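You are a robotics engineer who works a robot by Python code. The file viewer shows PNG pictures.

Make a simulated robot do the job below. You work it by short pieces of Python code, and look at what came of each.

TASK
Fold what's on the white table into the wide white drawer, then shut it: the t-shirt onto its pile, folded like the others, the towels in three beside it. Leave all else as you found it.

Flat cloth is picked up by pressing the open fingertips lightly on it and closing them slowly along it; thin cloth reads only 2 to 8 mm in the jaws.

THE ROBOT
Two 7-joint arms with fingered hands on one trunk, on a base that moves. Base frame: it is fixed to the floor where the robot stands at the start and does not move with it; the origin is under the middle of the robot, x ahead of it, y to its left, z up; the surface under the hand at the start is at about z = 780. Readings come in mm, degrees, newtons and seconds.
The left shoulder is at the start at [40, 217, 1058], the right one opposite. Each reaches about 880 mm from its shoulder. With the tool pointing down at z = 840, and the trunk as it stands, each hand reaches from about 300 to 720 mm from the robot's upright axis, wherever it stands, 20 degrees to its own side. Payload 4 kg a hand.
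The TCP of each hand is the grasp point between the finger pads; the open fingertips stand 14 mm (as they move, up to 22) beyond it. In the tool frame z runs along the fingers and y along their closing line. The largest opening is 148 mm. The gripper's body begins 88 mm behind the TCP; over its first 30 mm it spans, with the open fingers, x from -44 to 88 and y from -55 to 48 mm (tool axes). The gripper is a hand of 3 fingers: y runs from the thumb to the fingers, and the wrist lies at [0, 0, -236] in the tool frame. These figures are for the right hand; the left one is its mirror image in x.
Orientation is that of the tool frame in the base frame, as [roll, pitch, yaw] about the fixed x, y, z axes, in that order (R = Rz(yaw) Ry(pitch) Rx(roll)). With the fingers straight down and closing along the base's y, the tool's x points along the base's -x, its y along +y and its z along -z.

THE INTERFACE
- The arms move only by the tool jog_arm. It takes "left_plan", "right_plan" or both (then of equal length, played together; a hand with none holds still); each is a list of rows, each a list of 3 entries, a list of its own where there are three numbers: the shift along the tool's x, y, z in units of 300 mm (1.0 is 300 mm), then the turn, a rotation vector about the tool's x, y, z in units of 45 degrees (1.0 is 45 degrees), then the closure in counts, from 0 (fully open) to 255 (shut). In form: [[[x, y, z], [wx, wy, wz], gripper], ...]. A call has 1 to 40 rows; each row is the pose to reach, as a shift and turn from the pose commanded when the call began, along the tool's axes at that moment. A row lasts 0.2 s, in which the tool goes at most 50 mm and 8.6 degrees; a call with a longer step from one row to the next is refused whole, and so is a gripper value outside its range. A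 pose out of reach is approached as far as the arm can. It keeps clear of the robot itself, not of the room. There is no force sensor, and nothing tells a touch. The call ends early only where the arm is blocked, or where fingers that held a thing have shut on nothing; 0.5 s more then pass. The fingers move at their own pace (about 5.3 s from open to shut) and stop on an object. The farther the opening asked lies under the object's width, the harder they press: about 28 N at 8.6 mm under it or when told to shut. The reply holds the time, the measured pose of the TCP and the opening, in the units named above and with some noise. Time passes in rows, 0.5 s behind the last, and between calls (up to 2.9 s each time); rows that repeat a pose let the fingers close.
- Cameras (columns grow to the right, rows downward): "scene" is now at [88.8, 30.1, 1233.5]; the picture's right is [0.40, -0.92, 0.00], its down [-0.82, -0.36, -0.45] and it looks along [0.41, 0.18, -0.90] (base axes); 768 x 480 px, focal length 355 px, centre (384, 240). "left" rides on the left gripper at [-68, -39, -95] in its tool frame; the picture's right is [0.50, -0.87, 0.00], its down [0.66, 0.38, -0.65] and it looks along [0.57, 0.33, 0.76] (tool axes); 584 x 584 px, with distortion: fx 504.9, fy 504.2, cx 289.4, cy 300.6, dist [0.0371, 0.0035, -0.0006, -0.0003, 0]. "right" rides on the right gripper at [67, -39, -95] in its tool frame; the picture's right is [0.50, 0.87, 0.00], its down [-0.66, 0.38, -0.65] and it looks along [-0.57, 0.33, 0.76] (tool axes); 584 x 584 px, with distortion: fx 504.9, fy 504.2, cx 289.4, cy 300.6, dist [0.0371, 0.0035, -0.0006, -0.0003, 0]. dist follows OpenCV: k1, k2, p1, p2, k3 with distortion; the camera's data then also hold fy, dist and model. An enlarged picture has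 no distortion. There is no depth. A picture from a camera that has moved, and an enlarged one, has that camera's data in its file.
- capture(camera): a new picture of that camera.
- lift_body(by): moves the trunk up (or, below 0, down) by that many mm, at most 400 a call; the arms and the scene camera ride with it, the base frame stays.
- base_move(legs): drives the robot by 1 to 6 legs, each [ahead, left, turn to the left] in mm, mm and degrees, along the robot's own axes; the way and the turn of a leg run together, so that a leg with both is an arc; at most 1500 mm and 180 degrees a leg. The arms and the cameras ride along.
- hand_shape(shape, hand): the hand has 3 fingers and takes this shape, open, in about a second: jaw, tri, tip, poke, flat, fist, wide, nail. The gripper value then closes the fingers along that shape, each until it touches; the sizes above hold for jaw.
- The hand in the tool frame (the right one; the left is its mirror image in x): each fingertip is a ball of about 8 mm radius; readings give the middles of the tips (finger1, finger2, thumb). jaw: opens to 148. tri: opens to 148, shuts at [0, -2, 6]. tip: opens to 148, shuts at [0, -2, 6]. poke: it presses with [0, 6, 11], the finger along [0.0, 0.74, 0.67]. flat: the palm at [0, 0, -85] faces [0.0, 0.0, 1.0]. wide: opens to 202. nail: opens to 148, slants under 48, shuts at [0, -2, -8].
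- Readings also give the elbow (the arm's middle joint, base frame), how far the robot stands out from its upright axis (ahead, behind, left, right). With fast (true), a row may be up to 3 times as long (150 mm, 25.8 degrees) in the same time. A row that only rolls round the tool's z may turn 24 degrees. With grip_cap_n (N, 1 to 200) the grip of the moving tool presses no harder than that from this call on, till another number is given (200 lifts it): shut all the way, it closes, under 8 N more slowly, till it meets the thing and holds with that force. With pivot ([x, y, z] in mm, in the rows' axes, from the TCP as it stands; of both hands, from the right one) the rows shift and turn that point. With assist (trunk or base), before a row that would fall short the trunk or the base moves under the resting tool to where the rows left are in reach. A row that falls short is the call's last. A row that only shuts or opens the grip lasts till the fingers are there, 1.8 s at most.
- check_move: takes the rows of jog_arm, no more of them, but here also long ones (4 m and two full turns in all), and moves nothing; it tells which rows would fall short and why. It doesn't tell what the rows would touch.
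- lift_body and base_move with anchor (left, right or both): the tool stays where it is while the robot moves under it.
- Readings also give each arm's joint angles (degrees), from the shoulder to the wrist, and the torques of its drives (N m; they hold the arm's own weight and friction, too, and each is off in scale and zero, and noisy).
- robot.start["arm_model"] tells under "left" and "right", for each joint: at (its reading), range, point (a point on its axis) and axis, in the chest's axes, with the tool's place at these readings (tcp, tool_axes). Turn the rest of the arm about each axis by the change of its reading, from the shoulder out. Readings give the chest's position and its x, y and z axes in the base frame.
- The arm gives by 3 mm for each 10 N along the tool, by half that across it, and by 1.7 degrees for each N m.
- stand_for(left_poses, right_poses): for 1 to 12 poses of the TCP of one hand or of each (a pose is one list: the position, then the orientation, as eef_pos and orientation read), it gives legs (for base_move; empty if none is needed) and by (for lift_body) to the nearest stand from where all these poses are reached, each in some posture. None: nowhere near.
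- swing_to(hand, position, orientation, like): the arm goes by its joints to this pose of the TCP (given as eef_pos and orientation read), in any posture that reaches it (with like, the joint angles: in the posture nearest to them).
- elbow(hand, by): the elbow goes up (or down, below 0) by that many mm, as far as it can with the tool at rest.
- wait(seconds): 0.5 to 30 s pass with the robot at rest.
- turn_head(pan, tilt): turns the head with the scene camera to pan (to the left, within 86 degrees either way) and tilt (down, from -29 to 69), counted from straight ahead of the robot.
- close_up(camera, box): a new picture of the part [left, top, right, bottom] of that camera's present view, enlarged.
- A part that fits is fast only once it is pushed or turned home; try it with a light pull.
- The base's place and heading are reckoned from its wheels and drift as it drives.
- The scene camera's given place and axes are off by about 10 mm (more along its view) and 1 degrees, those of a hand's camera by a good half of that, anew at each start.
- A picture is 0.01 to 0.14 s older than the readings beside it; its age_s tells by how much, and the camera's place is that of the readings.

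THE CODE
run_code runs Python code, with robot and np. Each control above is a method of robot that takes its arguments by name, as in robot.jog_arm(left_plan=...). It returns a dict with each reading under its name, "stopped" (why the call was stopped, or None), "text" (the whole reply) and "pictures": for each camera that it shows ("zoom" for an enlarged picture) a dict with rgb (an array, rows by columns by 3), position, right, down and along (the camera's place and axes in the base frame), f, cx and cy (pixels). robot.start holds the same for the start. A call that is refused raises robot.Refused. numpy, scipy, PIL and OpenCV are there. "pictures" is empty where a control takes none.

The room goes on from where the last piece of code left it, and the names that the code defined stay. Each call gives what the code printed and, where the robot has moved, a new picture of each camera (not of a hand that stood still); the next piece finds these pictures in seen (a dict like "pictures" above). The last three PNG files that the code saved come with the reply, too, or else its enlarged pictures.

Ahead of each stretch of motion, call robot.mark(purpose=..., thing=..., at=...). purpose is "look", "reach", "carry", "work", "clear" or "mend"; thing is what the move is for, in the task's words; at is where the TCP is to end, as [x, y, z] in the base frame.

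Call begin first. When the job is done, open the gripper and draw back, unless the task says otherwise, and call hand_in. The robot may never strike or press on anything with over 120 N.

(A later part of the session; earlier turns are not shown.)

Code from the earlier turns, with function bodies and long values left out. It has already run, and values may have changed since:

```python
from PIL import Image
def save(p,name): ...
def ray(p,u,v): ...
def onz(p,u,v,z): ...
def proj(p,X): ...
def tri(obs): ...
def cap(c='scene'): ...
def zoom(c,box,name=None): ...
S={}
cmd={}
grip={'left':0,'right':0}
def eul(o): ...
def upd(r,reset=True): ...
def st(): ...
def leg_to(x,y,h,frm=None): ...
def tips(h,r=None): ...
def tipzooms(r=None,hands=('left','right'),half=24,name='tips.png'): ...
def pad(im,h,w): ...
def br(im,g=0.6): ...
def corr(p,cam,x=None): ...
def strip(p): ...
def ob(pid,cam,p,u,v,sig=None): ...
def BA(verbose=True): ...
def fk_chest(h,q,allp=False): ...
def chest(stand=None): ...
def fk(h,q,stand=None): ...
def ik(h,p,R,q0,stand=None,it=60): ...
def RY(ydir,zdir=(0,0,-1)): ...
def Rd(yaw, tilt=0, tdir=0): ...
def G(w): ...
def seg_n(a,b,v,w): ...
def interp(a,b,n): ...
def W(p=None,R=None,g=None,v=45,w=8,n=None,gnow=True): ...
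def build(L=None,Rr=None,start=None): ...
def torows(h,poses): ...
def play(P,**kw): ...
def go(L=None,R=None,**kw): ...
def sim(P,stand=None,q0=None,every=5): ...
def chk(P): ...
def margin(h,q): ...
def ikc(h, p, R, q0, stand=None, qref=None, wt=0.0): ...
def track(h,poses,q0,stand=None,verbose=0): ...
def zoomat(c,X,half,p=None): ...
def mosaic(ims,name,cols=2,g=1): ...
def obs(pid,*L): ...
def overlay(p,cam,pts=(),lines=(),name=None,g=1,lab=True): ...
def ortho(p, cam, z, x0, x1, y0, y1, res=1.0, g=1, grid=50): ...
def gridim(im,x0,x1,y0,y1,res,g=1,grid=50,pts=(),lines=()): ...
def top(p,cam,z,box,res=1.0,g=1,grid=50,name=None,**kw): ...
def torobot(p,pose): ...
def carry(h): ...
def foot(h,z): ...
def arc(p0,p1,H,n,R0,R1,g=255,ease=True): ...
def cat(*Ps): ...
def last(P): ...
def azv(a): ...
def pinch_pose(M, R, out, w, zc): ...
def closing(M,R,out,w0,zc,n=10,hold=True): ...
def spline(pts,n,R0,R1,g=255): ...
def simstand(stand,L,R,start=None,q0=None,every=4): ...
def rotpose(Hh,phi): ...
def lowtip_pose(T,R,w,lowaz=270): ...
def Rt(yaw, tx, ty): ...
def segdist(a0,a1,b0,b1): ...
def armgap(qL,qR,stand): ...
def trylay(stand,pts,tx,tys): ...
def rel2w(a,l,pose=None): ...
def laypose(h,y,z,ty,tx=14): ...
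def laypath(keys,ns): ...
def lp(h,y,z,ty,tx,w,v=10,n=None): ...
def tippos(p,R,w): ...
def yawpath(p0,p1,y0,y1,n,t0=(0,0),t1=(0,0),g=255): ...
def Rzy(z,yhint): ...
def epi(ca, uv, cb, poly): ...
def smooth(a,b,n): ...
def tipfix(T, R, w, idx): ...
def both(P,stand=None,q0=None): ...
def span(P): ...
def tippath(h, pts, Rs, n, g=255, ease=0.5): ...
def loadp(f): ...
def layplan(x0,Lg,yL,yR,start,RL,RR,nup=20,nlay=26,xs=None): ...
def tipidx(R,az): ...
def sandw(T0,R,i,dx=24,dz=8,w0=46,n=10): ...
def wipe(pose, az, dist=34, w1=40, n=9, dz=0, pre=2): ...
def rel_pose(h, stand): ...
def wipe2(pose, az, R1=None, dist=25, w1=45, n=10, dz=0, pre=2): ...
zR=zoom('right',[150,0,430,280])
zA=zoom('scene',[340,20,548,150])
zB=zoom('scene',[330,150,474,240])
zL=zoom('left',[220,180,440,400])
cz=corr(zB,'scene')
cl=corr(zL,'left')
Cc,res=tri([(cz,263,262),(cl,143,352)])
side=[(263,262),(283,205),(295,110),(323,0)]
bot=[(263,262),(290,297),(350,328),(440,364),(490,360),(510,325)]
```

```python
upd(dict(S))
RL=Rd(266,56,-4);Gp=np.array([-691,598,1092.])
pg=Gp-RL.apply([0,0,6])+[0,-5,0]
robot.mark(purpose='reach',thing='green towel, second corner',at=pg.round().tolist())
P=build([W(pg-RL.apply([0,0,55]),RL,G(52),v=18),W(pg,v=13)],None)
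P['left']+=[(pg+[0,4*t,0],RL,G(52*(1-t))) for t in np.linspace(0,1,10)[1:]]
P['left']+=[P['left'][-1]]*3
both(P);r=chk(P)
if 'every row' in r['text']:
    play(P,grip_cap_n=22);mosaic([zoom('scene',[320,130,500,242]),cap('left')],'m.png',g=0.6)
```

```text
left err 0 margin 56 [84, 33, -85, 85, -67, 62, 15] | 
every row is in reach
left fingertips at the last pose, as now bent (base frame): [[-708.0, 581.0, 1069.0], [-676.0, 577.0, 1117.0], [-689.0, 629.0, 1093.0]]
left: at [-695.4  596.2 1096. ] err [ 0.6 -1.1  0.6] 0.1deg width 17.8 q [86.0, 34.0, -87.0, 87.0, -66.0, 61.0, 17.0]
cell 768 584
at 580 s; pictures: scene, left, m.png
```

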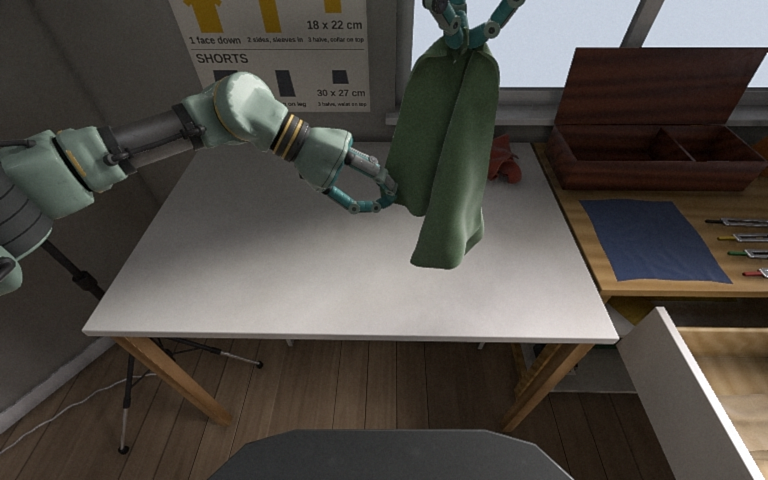

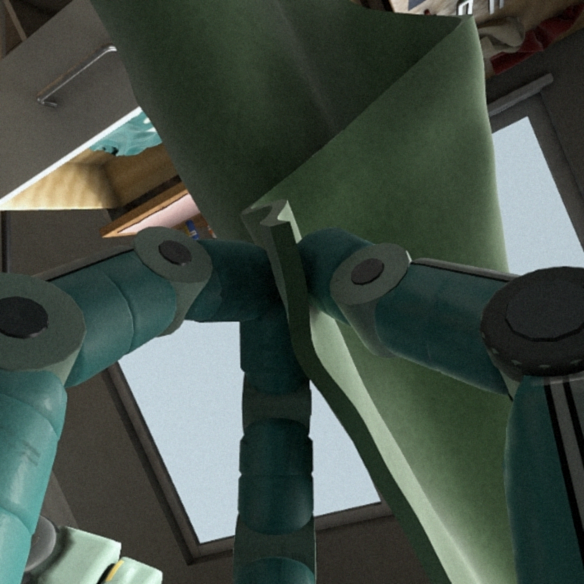

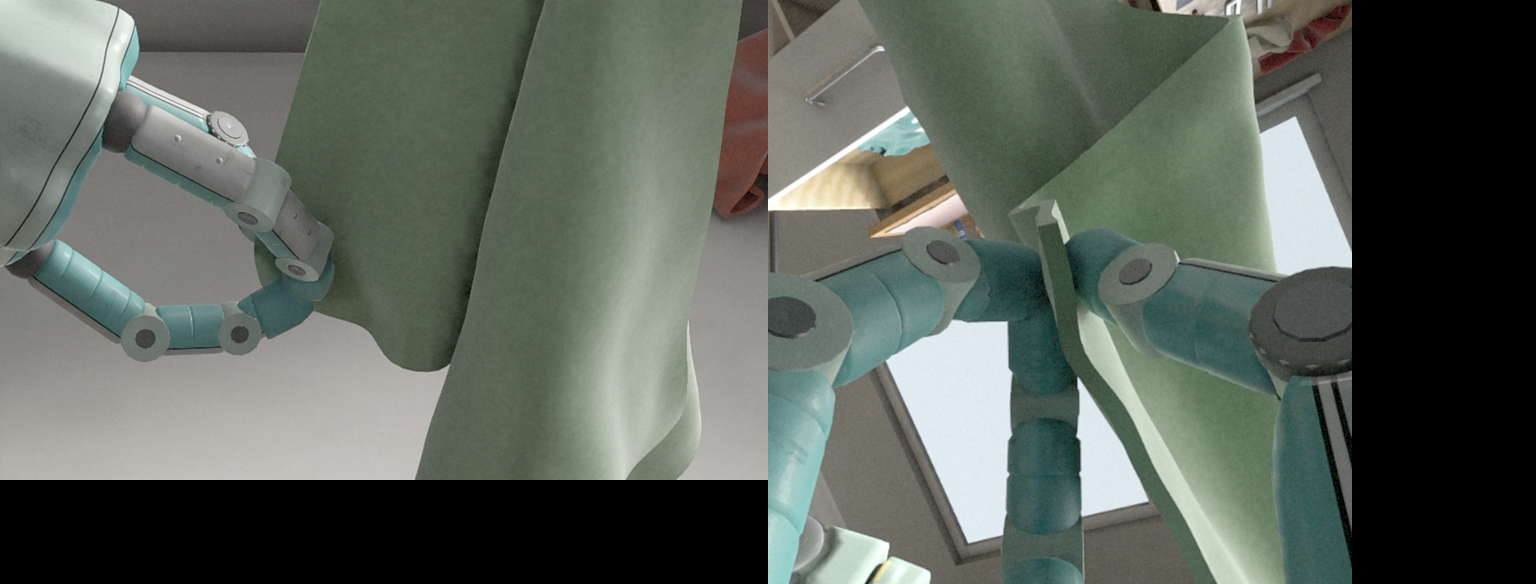

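```python
upd(dict(S))
P={'left':tippath('left',[(-765,596,1165),(-828,592,1300)],[(1,Rd(270,8,30))],16),'right':tippath('right',[(-600,590,1312),(-576,592,1290)],[(1,Rd(335,8,110))],16)}
print(span(P));both(P);r=chk(P)
if 'every row' in r['text']:
    robot.mark(purpose='work',thing='green towel',at=[-828,592,1306]);play(P);robot.wait(seconds=1.5)
    zA=zoom('scene',[240,20,560,220]);Image.fromarray(br(zA['rgb'],0.6)).save('a.png')
```

```text
[235, 232, 228, 225, 223, 222, 221, 222, 223, 225, 228, 232, 237, 242, 248, 252]
left err 0 margin 35 [131, 23, -112, 70, -88, 112, 7] | right err 0 margin 36 [125, 23, -97, 75, -107, 121, -53] | gap 265
every row is in reach
left fingertips at the last pose, as now bent (base frame): [[-836.0, 586.0, 1303.0], [-825.0, 587.0, 1305.0], [-830.0, 603.0, 1303.0]]
right fingertips at the last pose, as now bent (base frame): [[-567.0, 596.0, 1293.0], [-578.0, 580.0, 1292.0], [-586.0, 596.0, 1294.0]]
left: at [-828.1  591.7 1306.5] err [0.6 0.1 0.6] 0.2deg width 16.3 q [132.0, 23.0, -111.0, 71.0, -88.0, 113.0, 7.0]
right: at [-576.4  590.7 1295.9] err [-0.7 -0.5 -0. ] 0.4deg width 15.2 q [124.0, 23.0, -96.0, 76.0, -107.0, 122.0, -53.0]
at 588 s; pictures: scene, right, left, a.png
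```

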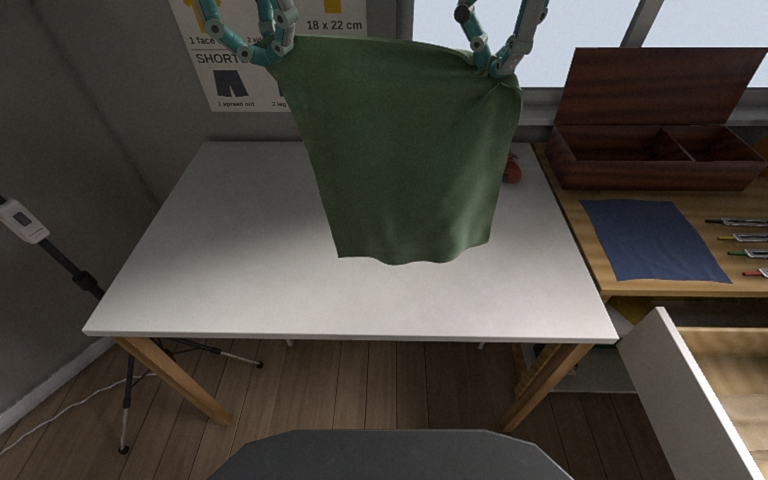

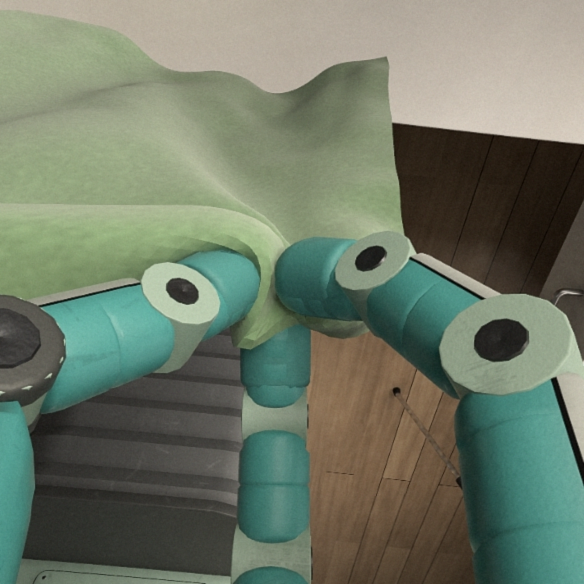

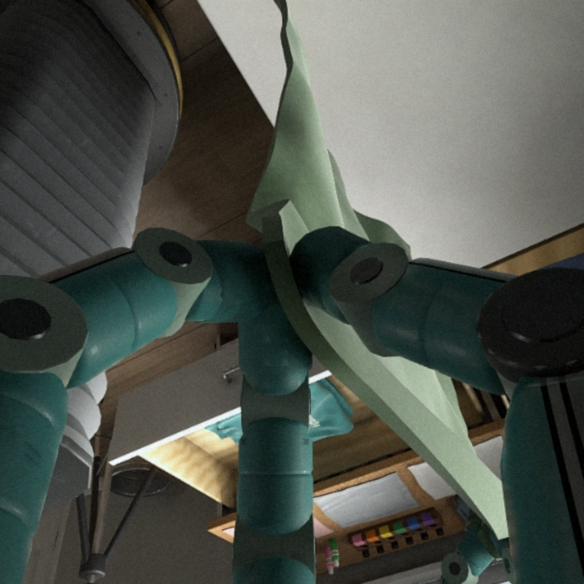

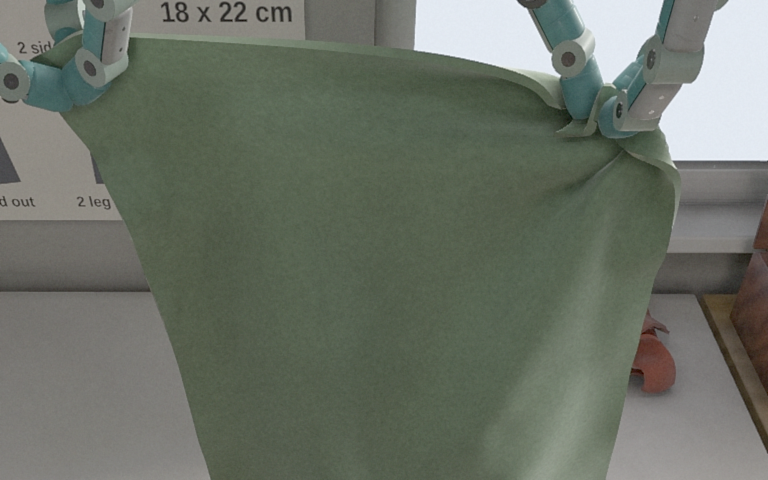

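```python
sc=cap('scene');R1=cap('right');L1=cap('left');cs=corr(sc,'scene');zB=zoom('scene',[310,200,518,330]);save(zB,'a.png')
print('BR',tri([(cs,490,241),(corr(R1,'right'),387,58)]))
o,d=ray(cs,338,257)
for y in [560,580,600]: print('BL',(o+d*(y-o[1])/d[1]).round())
print('edge',onz(cs,300,333,780),onz(cs,500,337,780),onz(corr(R1,'right'),400,121,780),S['chest position'])
```

```text
BR (array([-514.2,  608.9,  972.3]), [2.9, 2.9])
BL [-784.  560.  987.]
BL [-788.  580.  962.]
BL [-793.  600.  938.]
edge [-881.5  524.7  780. ] [-467.8  515.7  780. ] [-462.4  522.6  780. ] [-696.6, 57.5, 1251.5]
at 591 s; pictures: a.png
```

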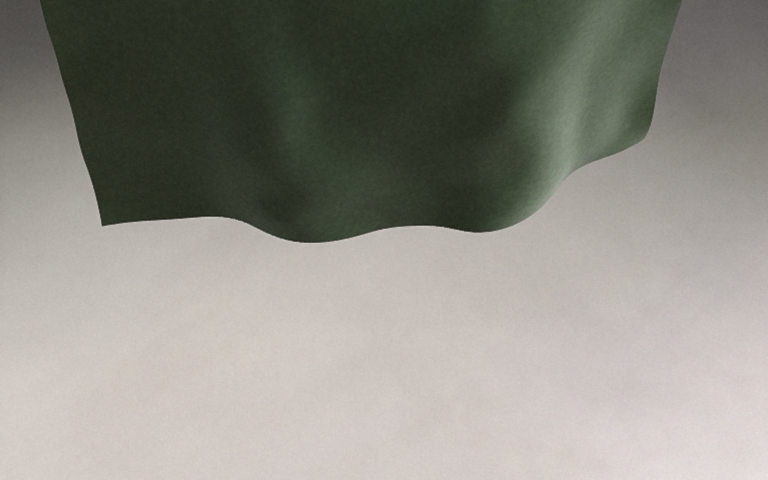

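```python
upd(dict(S))
xL,xR=-826,-572;dzR=-36;Lg=365;ye=522
robot.mark(purpose='work',thing='green towel',at=[xL,780,895])
P={'left':tippath('left',[(xL,488,1255)],[(1,Rd(270,10,90))],8),'right':tippath('right',[(xR,488,1255+dzR)],[(1,Rd(345,10,90))],8)};print(span(P))
stand=(*S['robot x, y, heading'],S['chest position'][2]-160)
s={h:(P[h][-1][0]-[0,0,160],P[h][-1][1],255) for h in P}
prof=[(15,308),(85,258),(155,192),(215,135),(255,105)]
lay={'left':tippath(s['left'],[(xL,ye+a,780+b) for a,b in prof],[(1,Rd(270,24,85))],22),
     'right':tippath(s['right'],[(xR,ye+a+dzR*0.7*k/4,780+b+dzR*(1-0.7*k/4)) for k,(a,b) in enumerate(prof)],[(1,Rd(365,24,95))],22)}
q=both(P);both(lay,stand,q);print(span(lay))
r=chk(P)
if 'every row' in r['text']:
    play(P);upd(robot.lift_body(by=-160));print(cmd['left'][0],cmd['right'][0])
```

```text
[251, 252, 253, 253, 254, 255, 256, 257]
left err 0 margin 35 [135, 32, -105, 107, -93, 104, 38] | right err 0 margin 33 [120, 33, -89, 111, -109, 116, -34] | gap 254
left err 0 margin 36 [99, 15, -109, 57, -108, 72, 23] | right err 0 margin 35 [94, 20, -98, 68, -124, 80, -67] | gap 254
[257, 257, 256, 256, 256, 256, 256, 256, 256, 255, 255, 255, 255, 255, 255, 255, 255, 255, 255, 255, 255, 255]
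every row is in reach
left fingertips at the last pose, as now bent (base frame): [[-833.0, 481.0, 1257.0], [-822.0, 483.0, 1258.0], [-827.0, 499.0, 1258.0]]
right fingertips at the last pose, as now bent (base frame): [[-565.0, 497.0, 1222.0], [-568.0, 479.0, 1220.0], [-582.0, 491.0, 1221.0]]
left: at [-825.8  487.2 1260.1] err [ 0.2  0.2 -0.8] 0.2deg width 15.9 q [136.0, 32.0, -106.0, 108.0, -92.0, 102.0, 39.0]
right: at [-571.8  487.5 1225.4] err [0.2 0.5 0.5] 0.4deg width 14.8 q [120.0, 33.0, -90.0, 112.0, -109.0, 116.0, -34.0]
[-825.6  486.1 1101.5] [-572.1  487.2 1066.1]
at 596 s; pictures: scene, right, left
```

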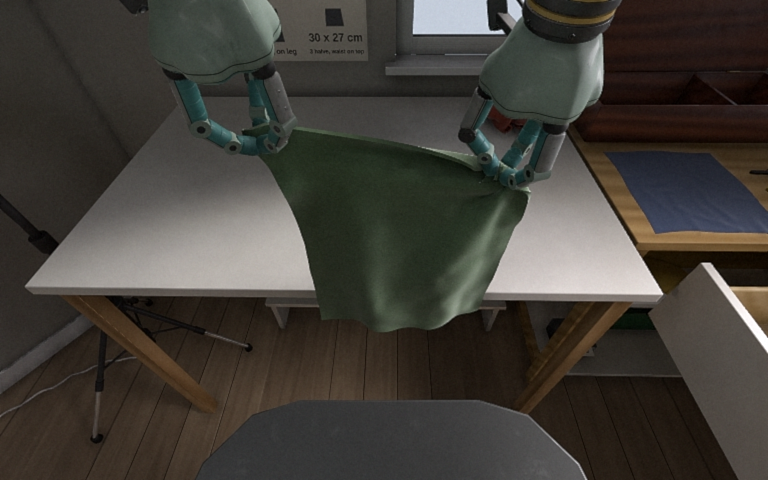

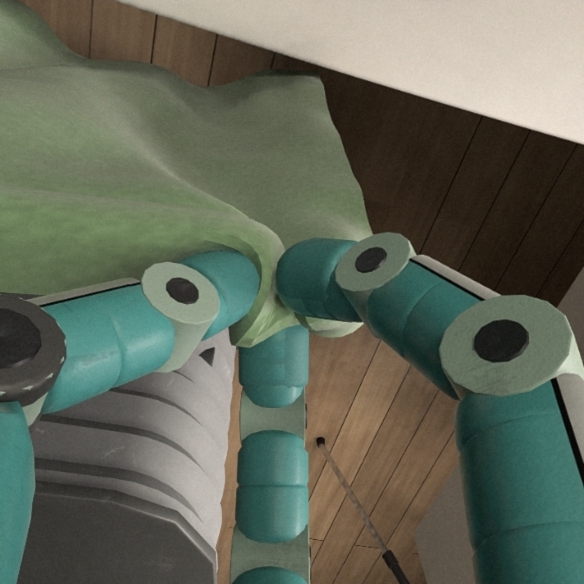

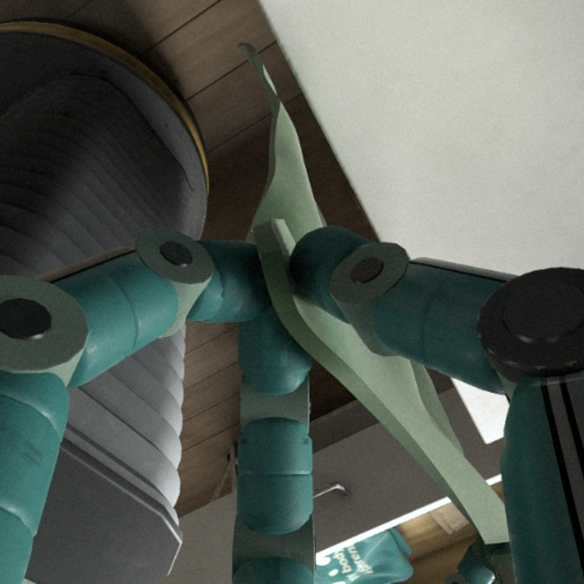

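```python
sc=cap('scene');R1=cap('right');L1=cap('left');cs=corr(sc,'scene');zB=zoom('scene',[300,250,508,380]);cz=corr(zB,'scene')
mosaic([zB,L1,R1],'m.png',g=0.6)
```

```text
cell 768 584
at 599 s; pictures: m.png
```

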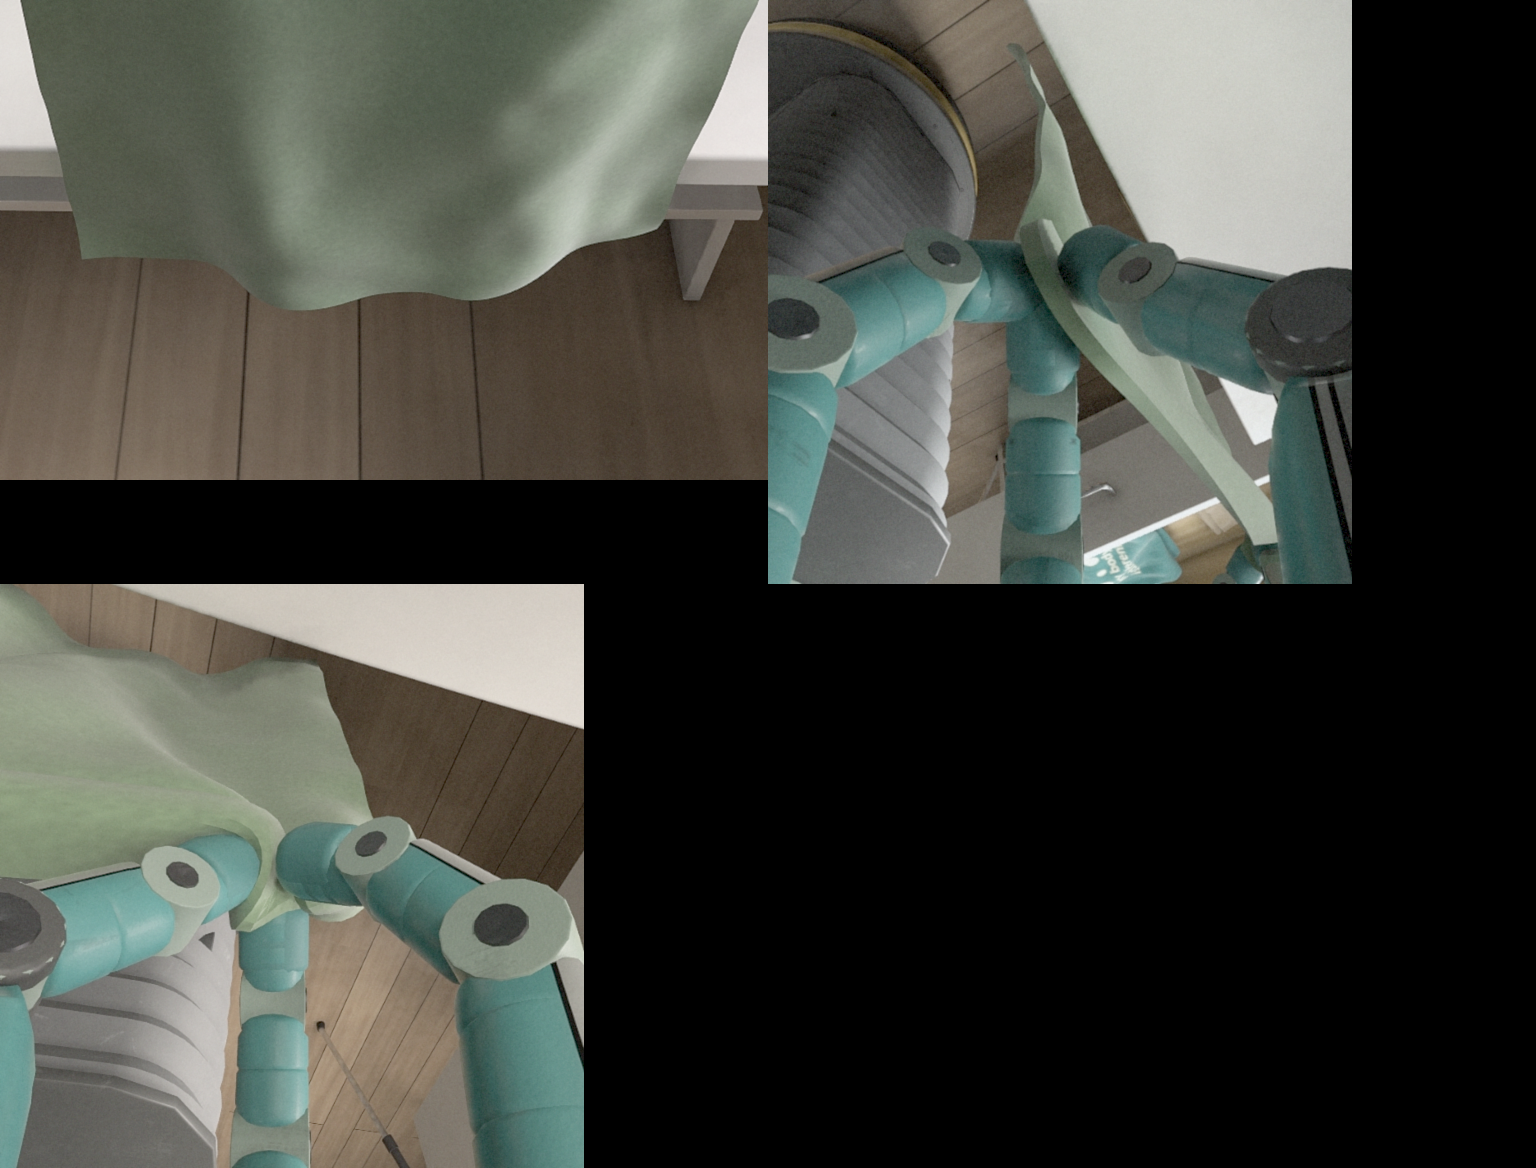

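```python
BL=tri([(cz,82,259),(corr(L1,'left'),241,46)]);BR=tri([(cz,661,226),(corr(R1,'right'),320,80)]);print(BL,BR,np.linalg.norm(BL[0]-BR[0]))
print(tips('left').mean(0),tips('right').mean(0))
```

```text
(array([-815.4,  497.9,  723.4]), [2.9, 2.9]) (array([-534.1,  507.5,  735.1]), [0.3, 0.3]) 281.7275241457709
[-825.4  487.2 1099.3] [-572.5  488.3 1062.5]
at 599 s; pictures: none, as the robot has not moved
```

```python
upd(dict(S));dzR=-47
prof=[(15,316),(85,264),(155,198),(215,140),(258,108)]
lay={'left':tippath('left',[(xL,ye+a,780+b) for a,b in prof],[(1,Rd(270,24,85))],22),
     'right':tippath('right',[(xR,ye+a+dzR*0.6*k/4,780+b+dzR*(1-0.6*k/4)) for k,(a,b) in enumerate(prof)],[(1,Rd(365,24,95))],22)}
print(span(lay));r=chk(lay)
if 'every row' in r['text']:
    play(lay);sc=cap('scene');zB=zoom('scene',[270,170,510,320]);save(zB,'a.png');top(zB,'scene',782,(-950,-450,440,850),0.7,name='top.png',g=0.7)
```

```text
[256, 257, 258, 258, 258, 258, 258, 257, 257, 257, 256, 256, 256, 256, 256, 256, 256, 256, 256, 256, 256, 256]
every row is in reach
left fingertips at the last pose, as now bent (base frame): [[-834.0, 774.0, 887.0], [-823.0, 774.0, 889.0], [-828.0, 790.0, 892.0]]
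right fingertips at the last pose, as now bent (base frame): [[-566.0, 761.0, 874.0], [-564.0, 744.0, 867.0], [-581.0, 750.0, 869.0]]
left: at [-826.9  777.5  891.8] err [-0.7 -0.1 -1.7] 0.6deg width 15.9 q [101.0, 16.0, -111.0, 59.0, -106.0, 72.0, 24.0]
right: at [-570.1  749.   872.7] err [ 1.7 -0.4 -2. ] 0.5deg width 14.4 q [94.0, 21.0, -99.0, 70.0, -125.0, 80.0, -65.0]
at 607 s; pictures: scene, right, left, a.png, top.png
```

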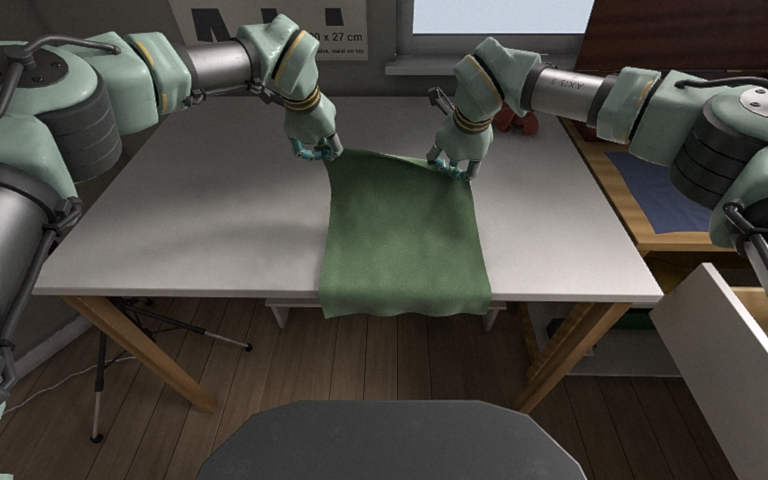

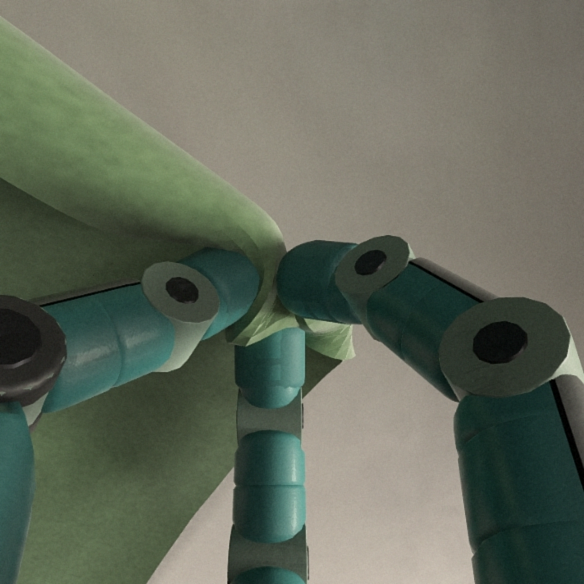

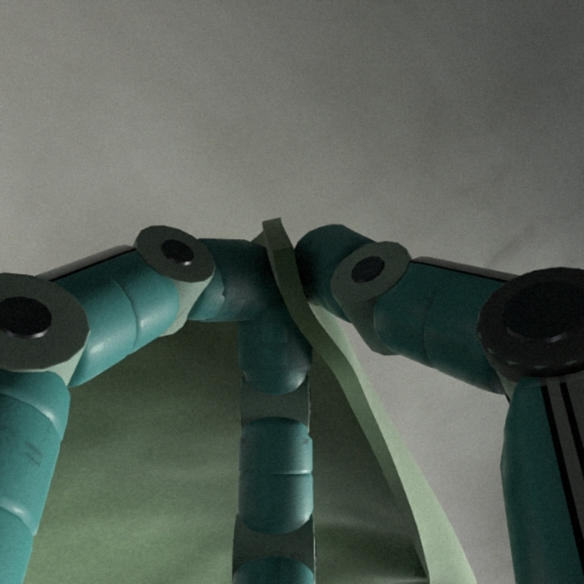

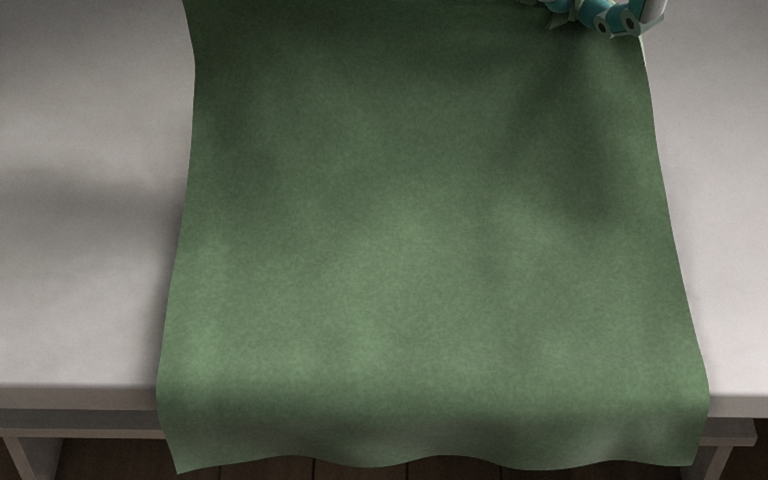

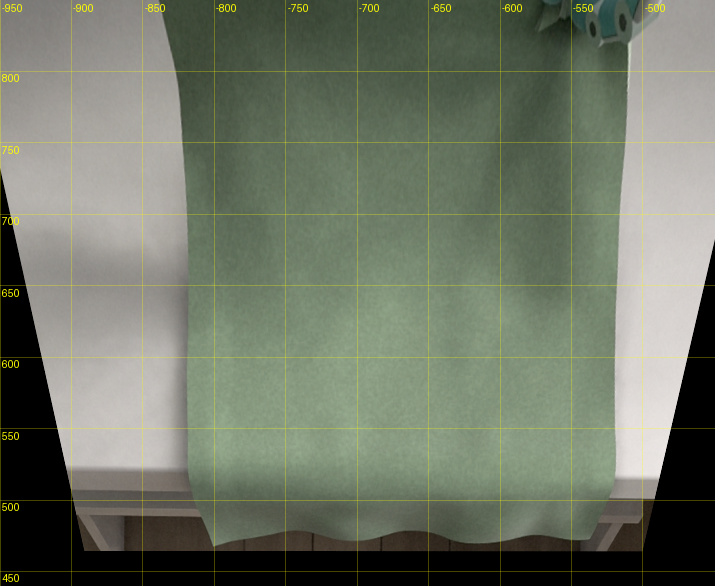

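```python
def onx(p,u,v,x):
    o,d=ray(p,u,v);return o+d*(x-o[0])/d[0]
cz=corr(zB,'scene');print(onx(cz,177,474,-817),onx(cz,693,465,-521))
go([W(cmd['left'][0]+[3,32,-8],v=7)],[W(cmd['right'][0]+[3,32,-6],v=7)])
zB=zoom('scene',[270,170,510,320]);save(zB,'a.png')
```

```text
[-817.   514.2  699.9] [-521.   501.6  732.1]
left: at [-823.6  810.   883.9] err [-0.4  0.4 -1.6] 0.6deg width 15.5 q [97.0, 9.0, -110.0, 41.0, -103.0, 73.0, 13.0]
right: at [-567.   781.   866.7] err [ 1.8 -0.4 -2. ] 0.5deg width 14.4 q [93.0, 17.0, -98.0, 57.0, -121.0, 78.0, -73.0]
at 611 s; pictures: scene, right, left, a.png
```

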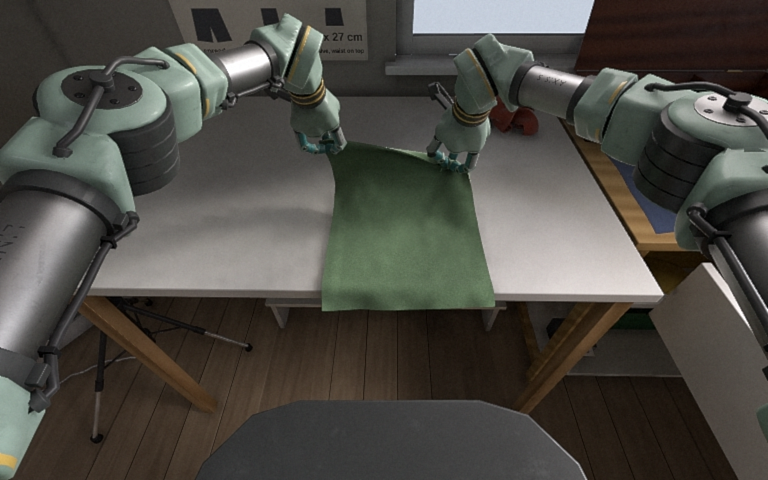

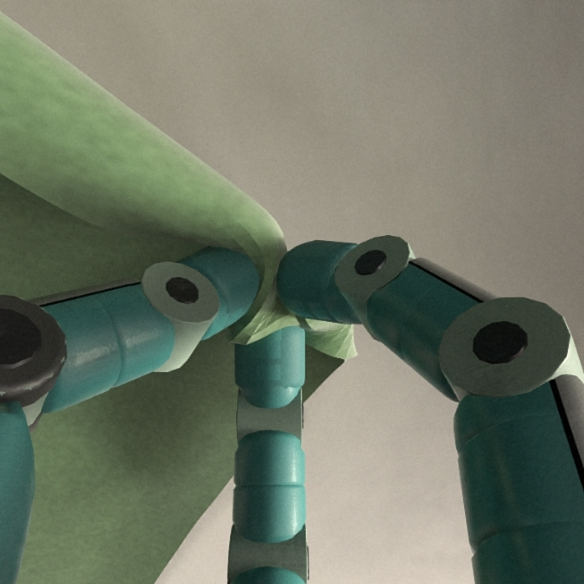

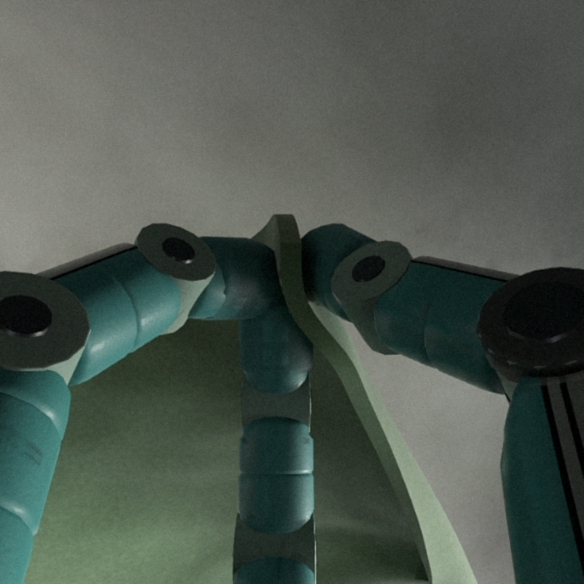

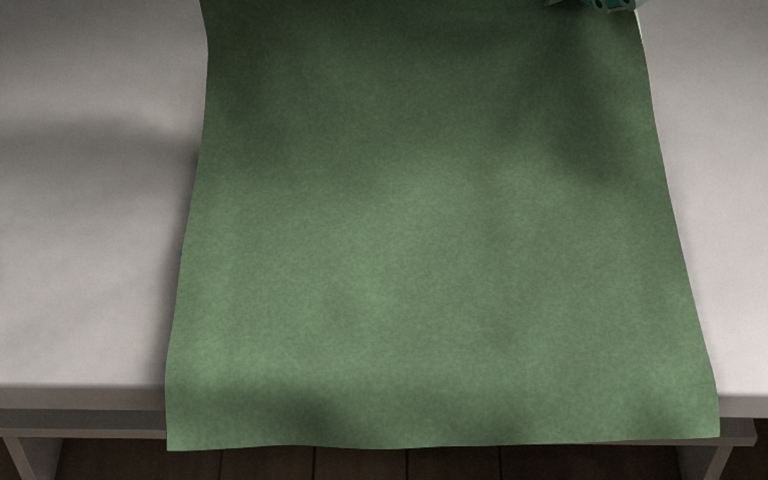

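```python
cz=corr(zB,'scene')
print('edge pts',onz(cz,166,385,782),onz(cz,718,396,782),'sides',onz(cz,200,150,782),onz(cz,665,180,782))
for uv in [(168,451),(719,437)]: print([onz(cz,*uv,z).round() for z in(775,765,755,745)])
print(tips('left').mean(0),tips('right').mean(0))
```

```text
edge pts [-813.  522.  782.] [-515.4  514.6  782. ] sides [-813.   704.4  782. ] [-516.  676.  782.]
[array([-808.,  485.,  775.]), array([-811.,  491.,  765.]), array([-813.,  497.,  755.]), array([-815.,  503.,  745.])]
[array([-518.,  494.,  775.]), array([-514.,  500.,  765.]), array([-511.,  506.,  755.]), array([-507.,  512.,  745.])]
[-823.8  811.9  882.7] [-567.7  782.5  862.7]
at 611 s; pictures: none, as the robot has not moved
```

```python
upd(dict(S))
F={'left':tippath('left',[(-816,770,893),(-808,720,888),(-802,675,858),(-799,647,822),(-798,640,804)],[(1,Rd(270,6,270))],16),
   'right':tippath('right',[(-562,757,853),(-552,727,841),(-545,704,820),(-543,696,804)],[(1,Rd(368,6,270))],16)}
print(span(F))
Wp={'left':wipe2(F['left'][-1],270,dist=22,w1=42,dz=1),'right':wipe2(F['right'][-1],275,dist=42,w1=42,dz=1,pre=4)}
Up=build([W(Wp['left'][-1][0]+[0,-8,40],v=14),W([-800,510,880],Rd(235,14,90),v=30)],[W(Wp['right'][-1][0]+[0,-8,40],v=14),W([-520,520,880],Rd(338,14,90),v=30)],start=last(Wp))
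both(cat(F,Wp,Up));r=chk(cat(F,Wp,Up))
if 'every row' in r['text']:
    robot.mark(purpose='work',thing='green towel',at=[-798,640,810]);play(F)
    robot.mark(purpose='clear',thing='green towel',at=[-800,510,880]);play(cat(Wp,Up),grip_cap_n=200)
    zB=zoom('scene',[270,170,510,320]);save(zB,'a.png');top(zB,'scene',788,(-900,-450,440,820),0.6,name='top.png',g=0.7)
```

```text
[258, 257, 257, 256, 256, 256, 256, 257, 257, 258, 259, 260, 260, 261, 261, 261]
left err 0 margin 23 [109, 29, -111, 121, -121, 85, 33] | right err 0 margin 22 [98, 42, -96, 122, -131, 100, -19] | gap 254
every row is in reach
left fingertips at the last pose, as now bent (base frame): [[-809.0, 510.0, 876.0], [-800.0, 504.0, 875.0], [-795.0, 520.0, 876.0]]
right fingertips at the last pose, as now bent (base frame): [[-510.0, 529.0, 877.0], [-517.0, 512.0, 874.0], [-528.0, 526.0, 877.0]]
left: at [-797.3  640.9  809.8] err [ 0.7  0.3 -0.2] 0.6deg width 15.5 q [96.0, 14.0, -114.0, 64.0, -96.0, 91.0, 18.0]
right: at [-544.3  698.   812.2] err [-1.3  1.4  2.2] 0.5deg width 14.4 q [90.0, 9.0, -106.0, 37.0, -107.0, 104.0, -105.0]
left: at [-800.8  509.3  877.7] err [-0.8 -0.7 -2.3] 0.5deg width 42.9 q [113.0, 28.0, -116.0, 122.0, -118.0, 80.0, 36.0]
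right: at [-517.1  520.3  879.2] err [ 2.9  0.3 -0.8] 0.4deg width 41.8 q [96.0, 43.0, -95.0, 123.0, -132.0, 102.0, -20.0]
at 622 s; pictures: scene, right, left, a.png, top.png
```

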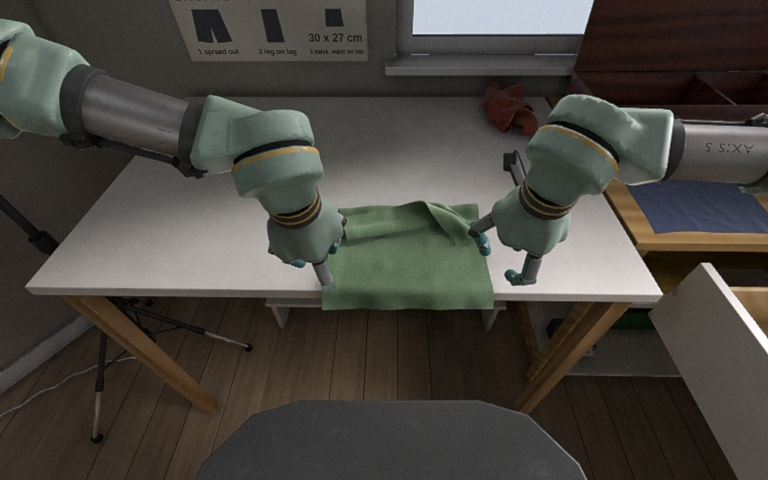

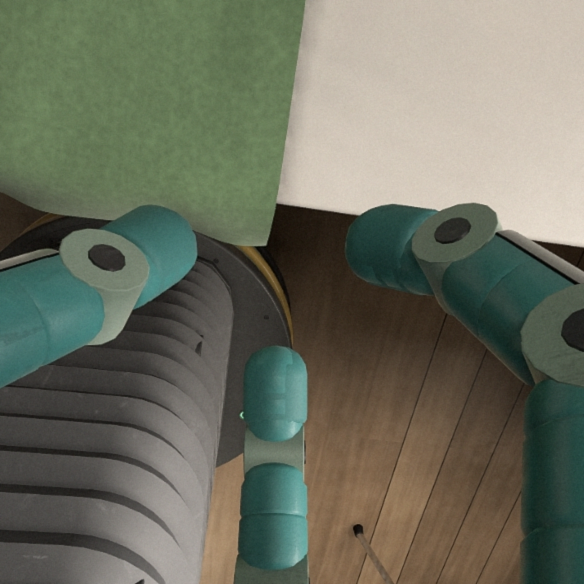

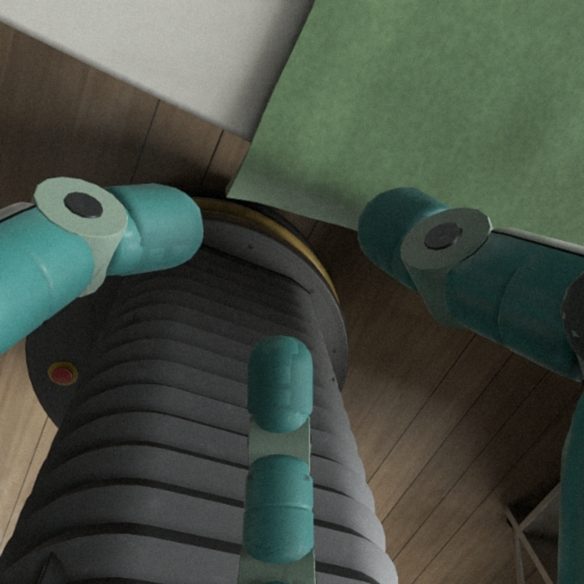

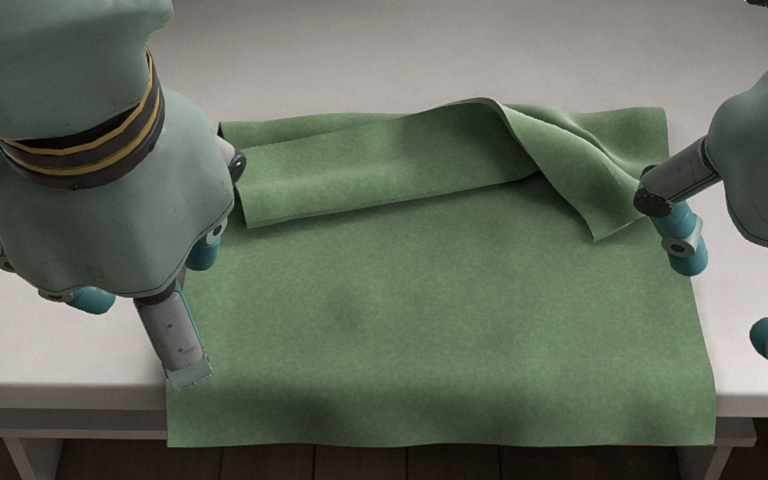

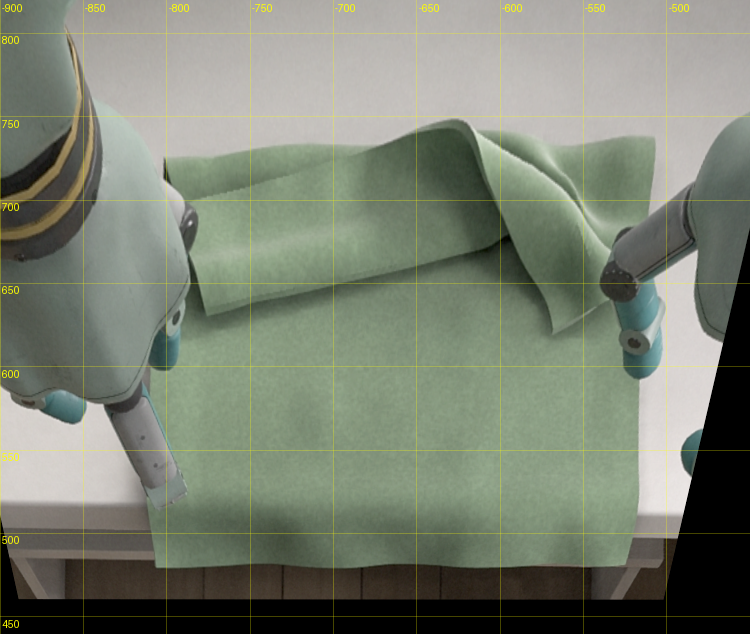

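```python
cz=corr(zB,'scene');L1=cap('left');R1=cap('right');cl=corr(L1,'left');cr=corr(R1,'right')
print('L',tri([(cz,168,447),(cl,228,195)]),'R',tri([(cz,715,444),(cr,266,246)]))
print('table edge L',onz(cl,240,137,780),onz(cl,100,70,780),'R',onz(cr,290,200,780),onz(cr,340,207,780))
print('side',onz(cl,255,130,782),onz(cl,310,5,782),onz(cr,280,195,782),onz(cr,305,5,782))
mosaic([zoom('left',[150,60,350,260]),zoom('right',[170,120,370,320])],'m.png',g=0.8)
```

```text
L (array([-810.8,  496.9,  759.7]), [1.3, 1.3]) R (array([-517.1,  495.2,  764.7]), [0.6, 0.6])
table edge L [-816.1  526.2  780. ] [-870.5  526.8  780. ] R [-510.9  522.6  780. ] [-489.6  522.5  780. ]
side [-812.   531.3  782. ] [-810.8  577.6  782. ] [-515.4  524.6  782. ] [-515.8  591.6  782. ]
cell 584 584
at 622 s; pictures: m.png
```

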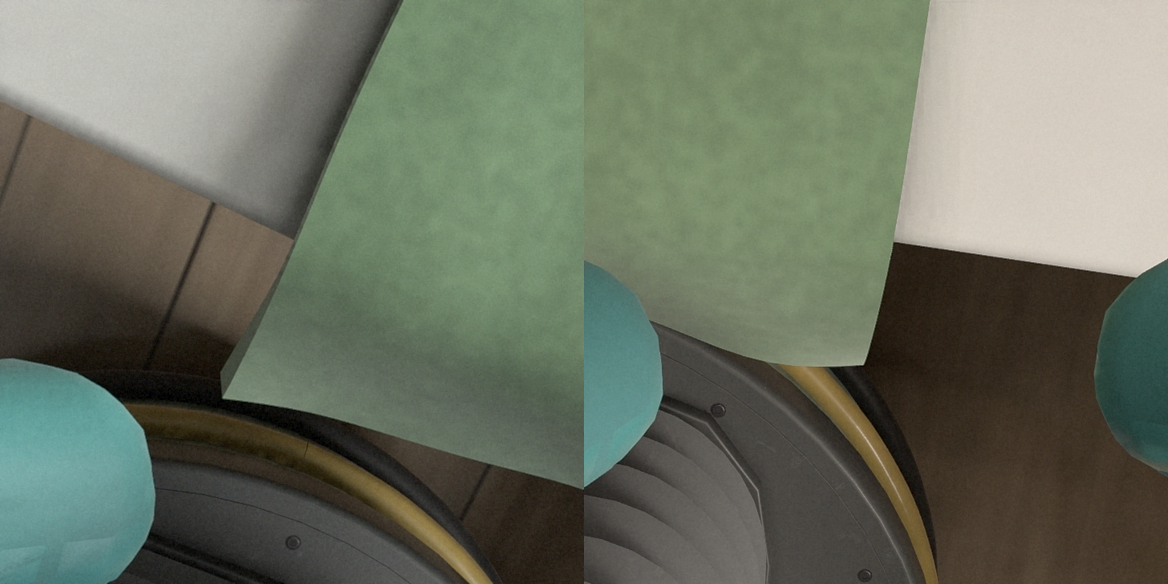

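```python
upd(dict(S))
def hook(h,R,x,yc,zl,yh,yend,w0=100,zend=793,n=18,start=None,lowaz=270,nap=9):
    # lower tip passes under an overhang whose end is at yc, rises, and the hand closes
    i=tipidx(R,lowaz);s=start or (*cmd[h],grip[h]);g=G(w0)
    a=tipfix([x,yc-26,zl+22],R,w0,i)
    rows=[(p,Rk,g) for p,Rk,_ in tippath(s,[a+R.apply([0,0,6])],[(1,R)],nap,g)]
    for y,z in [(yc-23,zl+10),(yc-16,zl+2),(yc-6,zl),(yh-3,zl),(yh,zl+3)]: rows.append((tipfix([x,y,z],R,w0,i),R,g))
    for k in range(1,n+1):
        t=k/n;w=w0*(1-t);u=min(1,t/0.85);z=zl+3+(zend-zl-3)*u;y=yh+(yend-yh)*u
        rows.append((tipfix([x,y,z],R,min(w0,w+7),i),R,G(w)))
    return rows+[rows[-1]]*3
for tl in [34,38]:
    RLh=Rd(210,tl,90);RRh=Rd(330,tl,90)
    H={'left':hook('left',RLh,-794,497,745,507,503),'right':hook('right',RRh,-534,495,748,506,504)}
    both(H);print(min(np.sort(tippos(p,R,148*(1-g/255)+3)[:,2])[1] for p,R,g in H['left']))
r=chk(H)
```

```text
left err 0 margin 1 [104, 20, -129, 133, -162, 87, 41] | right err 9 margin 0 [106, 31, -133, 136, -164, 83, 37] | gap 260
794.4644499103447
left err 14 margin 0 [112, 9, -143, 135, -164, 81, 62] | right err 35 margin 0 [113, 21, -147, 139, -164, 80, 57] | gap 257
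799.4594826203264
left hand would fall short: row 10, 11, 12, 32, 33, 34 (row 10: joint 3, 5 at its end (1 is at the shoulder); short by 13.0 mm and 1.0 degrees; another posture of the arm reaches the last pose; with assist the robot looks for a place from which the rows are in reach)
right hand would fall short: row 8, 9, 10, 11, 12, 13, 14, 15, 16, 17, 18, 19, 20, 21, 22, 23, 24, 25, 26, 27, 28, 29, 30, 31, 32, 33, 34, 35 (row 8: joint 5 at its end (1 is at the shoulder); short by 5.0 mm and 2.0 degrees; another posture of the arm reaches the last pose; with assist the robot looks for a place from which the rows are in reach)
left fingertips at the last pose, as now bent (base frame): [[-819.0, 525.0, 809.0], [-795.0, 490.0, 782.0], [-769.0, 524.0, 809.0]]
right fingertips at the last pose, as now bent (base frame): [[-510.0, 526.0, 810.0], [-535.0, 491.0, 783.0], [-560.0, 525.0, 810.0]]
at 622 s; pictures: scene
```

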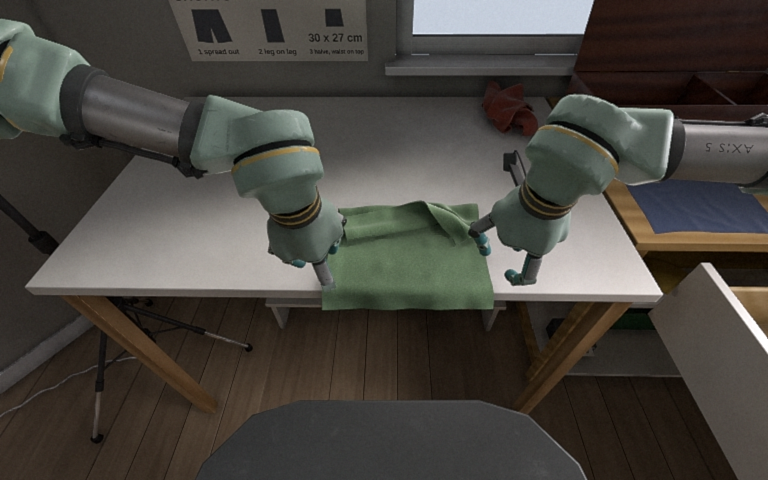

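```python
for dz in [0,-60]:
  for a in [20,35]:
    stand=(*S['robot x, y, heading'],S['chest position'][2]+dz)
    RLh=Rd(210-a,35,90-a);RRh=Rd(330+a,35,90+a)
    H={'left':hook('left',RLh,-794,497,745,507,503,w0=104,lowaz=270-a),'right':hook('right',RRh,-534,495,748,506,504,w0=104,lowaz=270+a)}
    print(dz,a,end=' ');both(H,stand)
```

```text
0 20 left err 9 margin 0 [98, 32, -123, 134, -164, 78, 18] | right err 7 margin 0 [90, 49, -114, 136, -164, 77, 1] | gap 265
0 35 left err 0 margin 3 [88, 42, -110, 132, -159, 70, -8] | right err 0 margin 8 [84, 55, -104, 133, -153, 66, -21] | gap 269
-60 20 left err 0 margin 7 [106, 34, -118, 137, -155, 78, 14] | right err 0 margin 5 [103, 49, -115, 139, -154, 76, 1] | gap 265
-60 35 left err 0 margin 9 [101, 41, -113, 135, -148, 68, -6] | right err 0 margin 8 [99, 55, -111, 135, -142, 64, -20] | gap 269
at 622 s; pictures: none, as the robot has not moved
```

```python
robot.mark(purpose='mend',thing='green towel',at=[-794,510,803])
upd(robot.lift_body(by=-55))
a=32;RLh=Rd(210-a,35,90-a);RRh=Rd(330+a,35,90+a)
H={'left':hook('left',RLh,-795,497,745,508,504,w0=104,lowaz=270-a,nap=11),'right':hook('right',RRh,-533,495,748,506,504,w0=104,lowaz=270+a,nap=11)}
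print([np.sort(tippos(p,R,min(104,42+5.5*k))[:,2]).round().tolist() for k,(p,R,g) in enumerate(H['left'][:17])])
print([tippos(p,R,min(104,42+5.5*k))[:,1].round().tolist() for k,(p,R,g) in enumerate(H['left'][:17])])
both(H);r=chk(H)
```

```text
[[810.0, 818.0, 823.0], [807.0, 817.0, 823.0], [803.0, 816.0, 823.0], [799.0, 815.0, 823.0], [795.0, 815.0, 823.0], [790.0, 815.0, 822.0], [785.0, 815.0, 821.0], [780.0, 815.0, 820.0], [776.0, 816.0, 819.0], [772.0, 817.0, 819.0], [769.0, 818.0, 818.0], [755.0, 807.0, 807.0], [747.0, 799.0, 799.0], [745.0, 797.0, 797.0], [745.0, 797.0, 797.0], [748.0, 800.0, 800.0], [751.0, 803.0, 803.0]]
[[485.0, 515.0, 534.0], [482.0, 518.0, 534.0], [479.0, 521.0, 534.0], [477.0, 526.0, 532.0], [475.0, 531.0, 530.0], [473.0, 536.0, 527.0], [473.0, 542.0, 523.0], [473.0, 547.0, 518.0], [473.0, 551.0, 514.0], [473.0, 555.0, 510.0], [473.0, 559.0, 507.0], [475.0, 564.0, 509.0], [481.0, 572.0, 516.0], [491.0, 582.0, 526.0], [505.0, 596.0, 540.0], [508.0, 599.0, 543.0], [508.0, 599.0, 543.0]]
left err 0 margin 8 [101, 41, -113, 136, -151, 71, -3] | right err 0 margin 7 [99, 53, -111, 136, -147, 67, -15] | gap 270
every row is in reach
left fingertips at the last pose, as now bent (base frame): [[-804.0, 536.0, 807.0], [-803.0, 493.0, 782.0], [-762.0, 509.0, 807.0]]
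right fingertips at the last pose, as now bent (base frame): [[-523.0, 536.0, 808.0], [-526.0, 493.0, 783.0], [-565.0, 510.0, 807.0]]
at 623 s; pictures: scene, right, left
```

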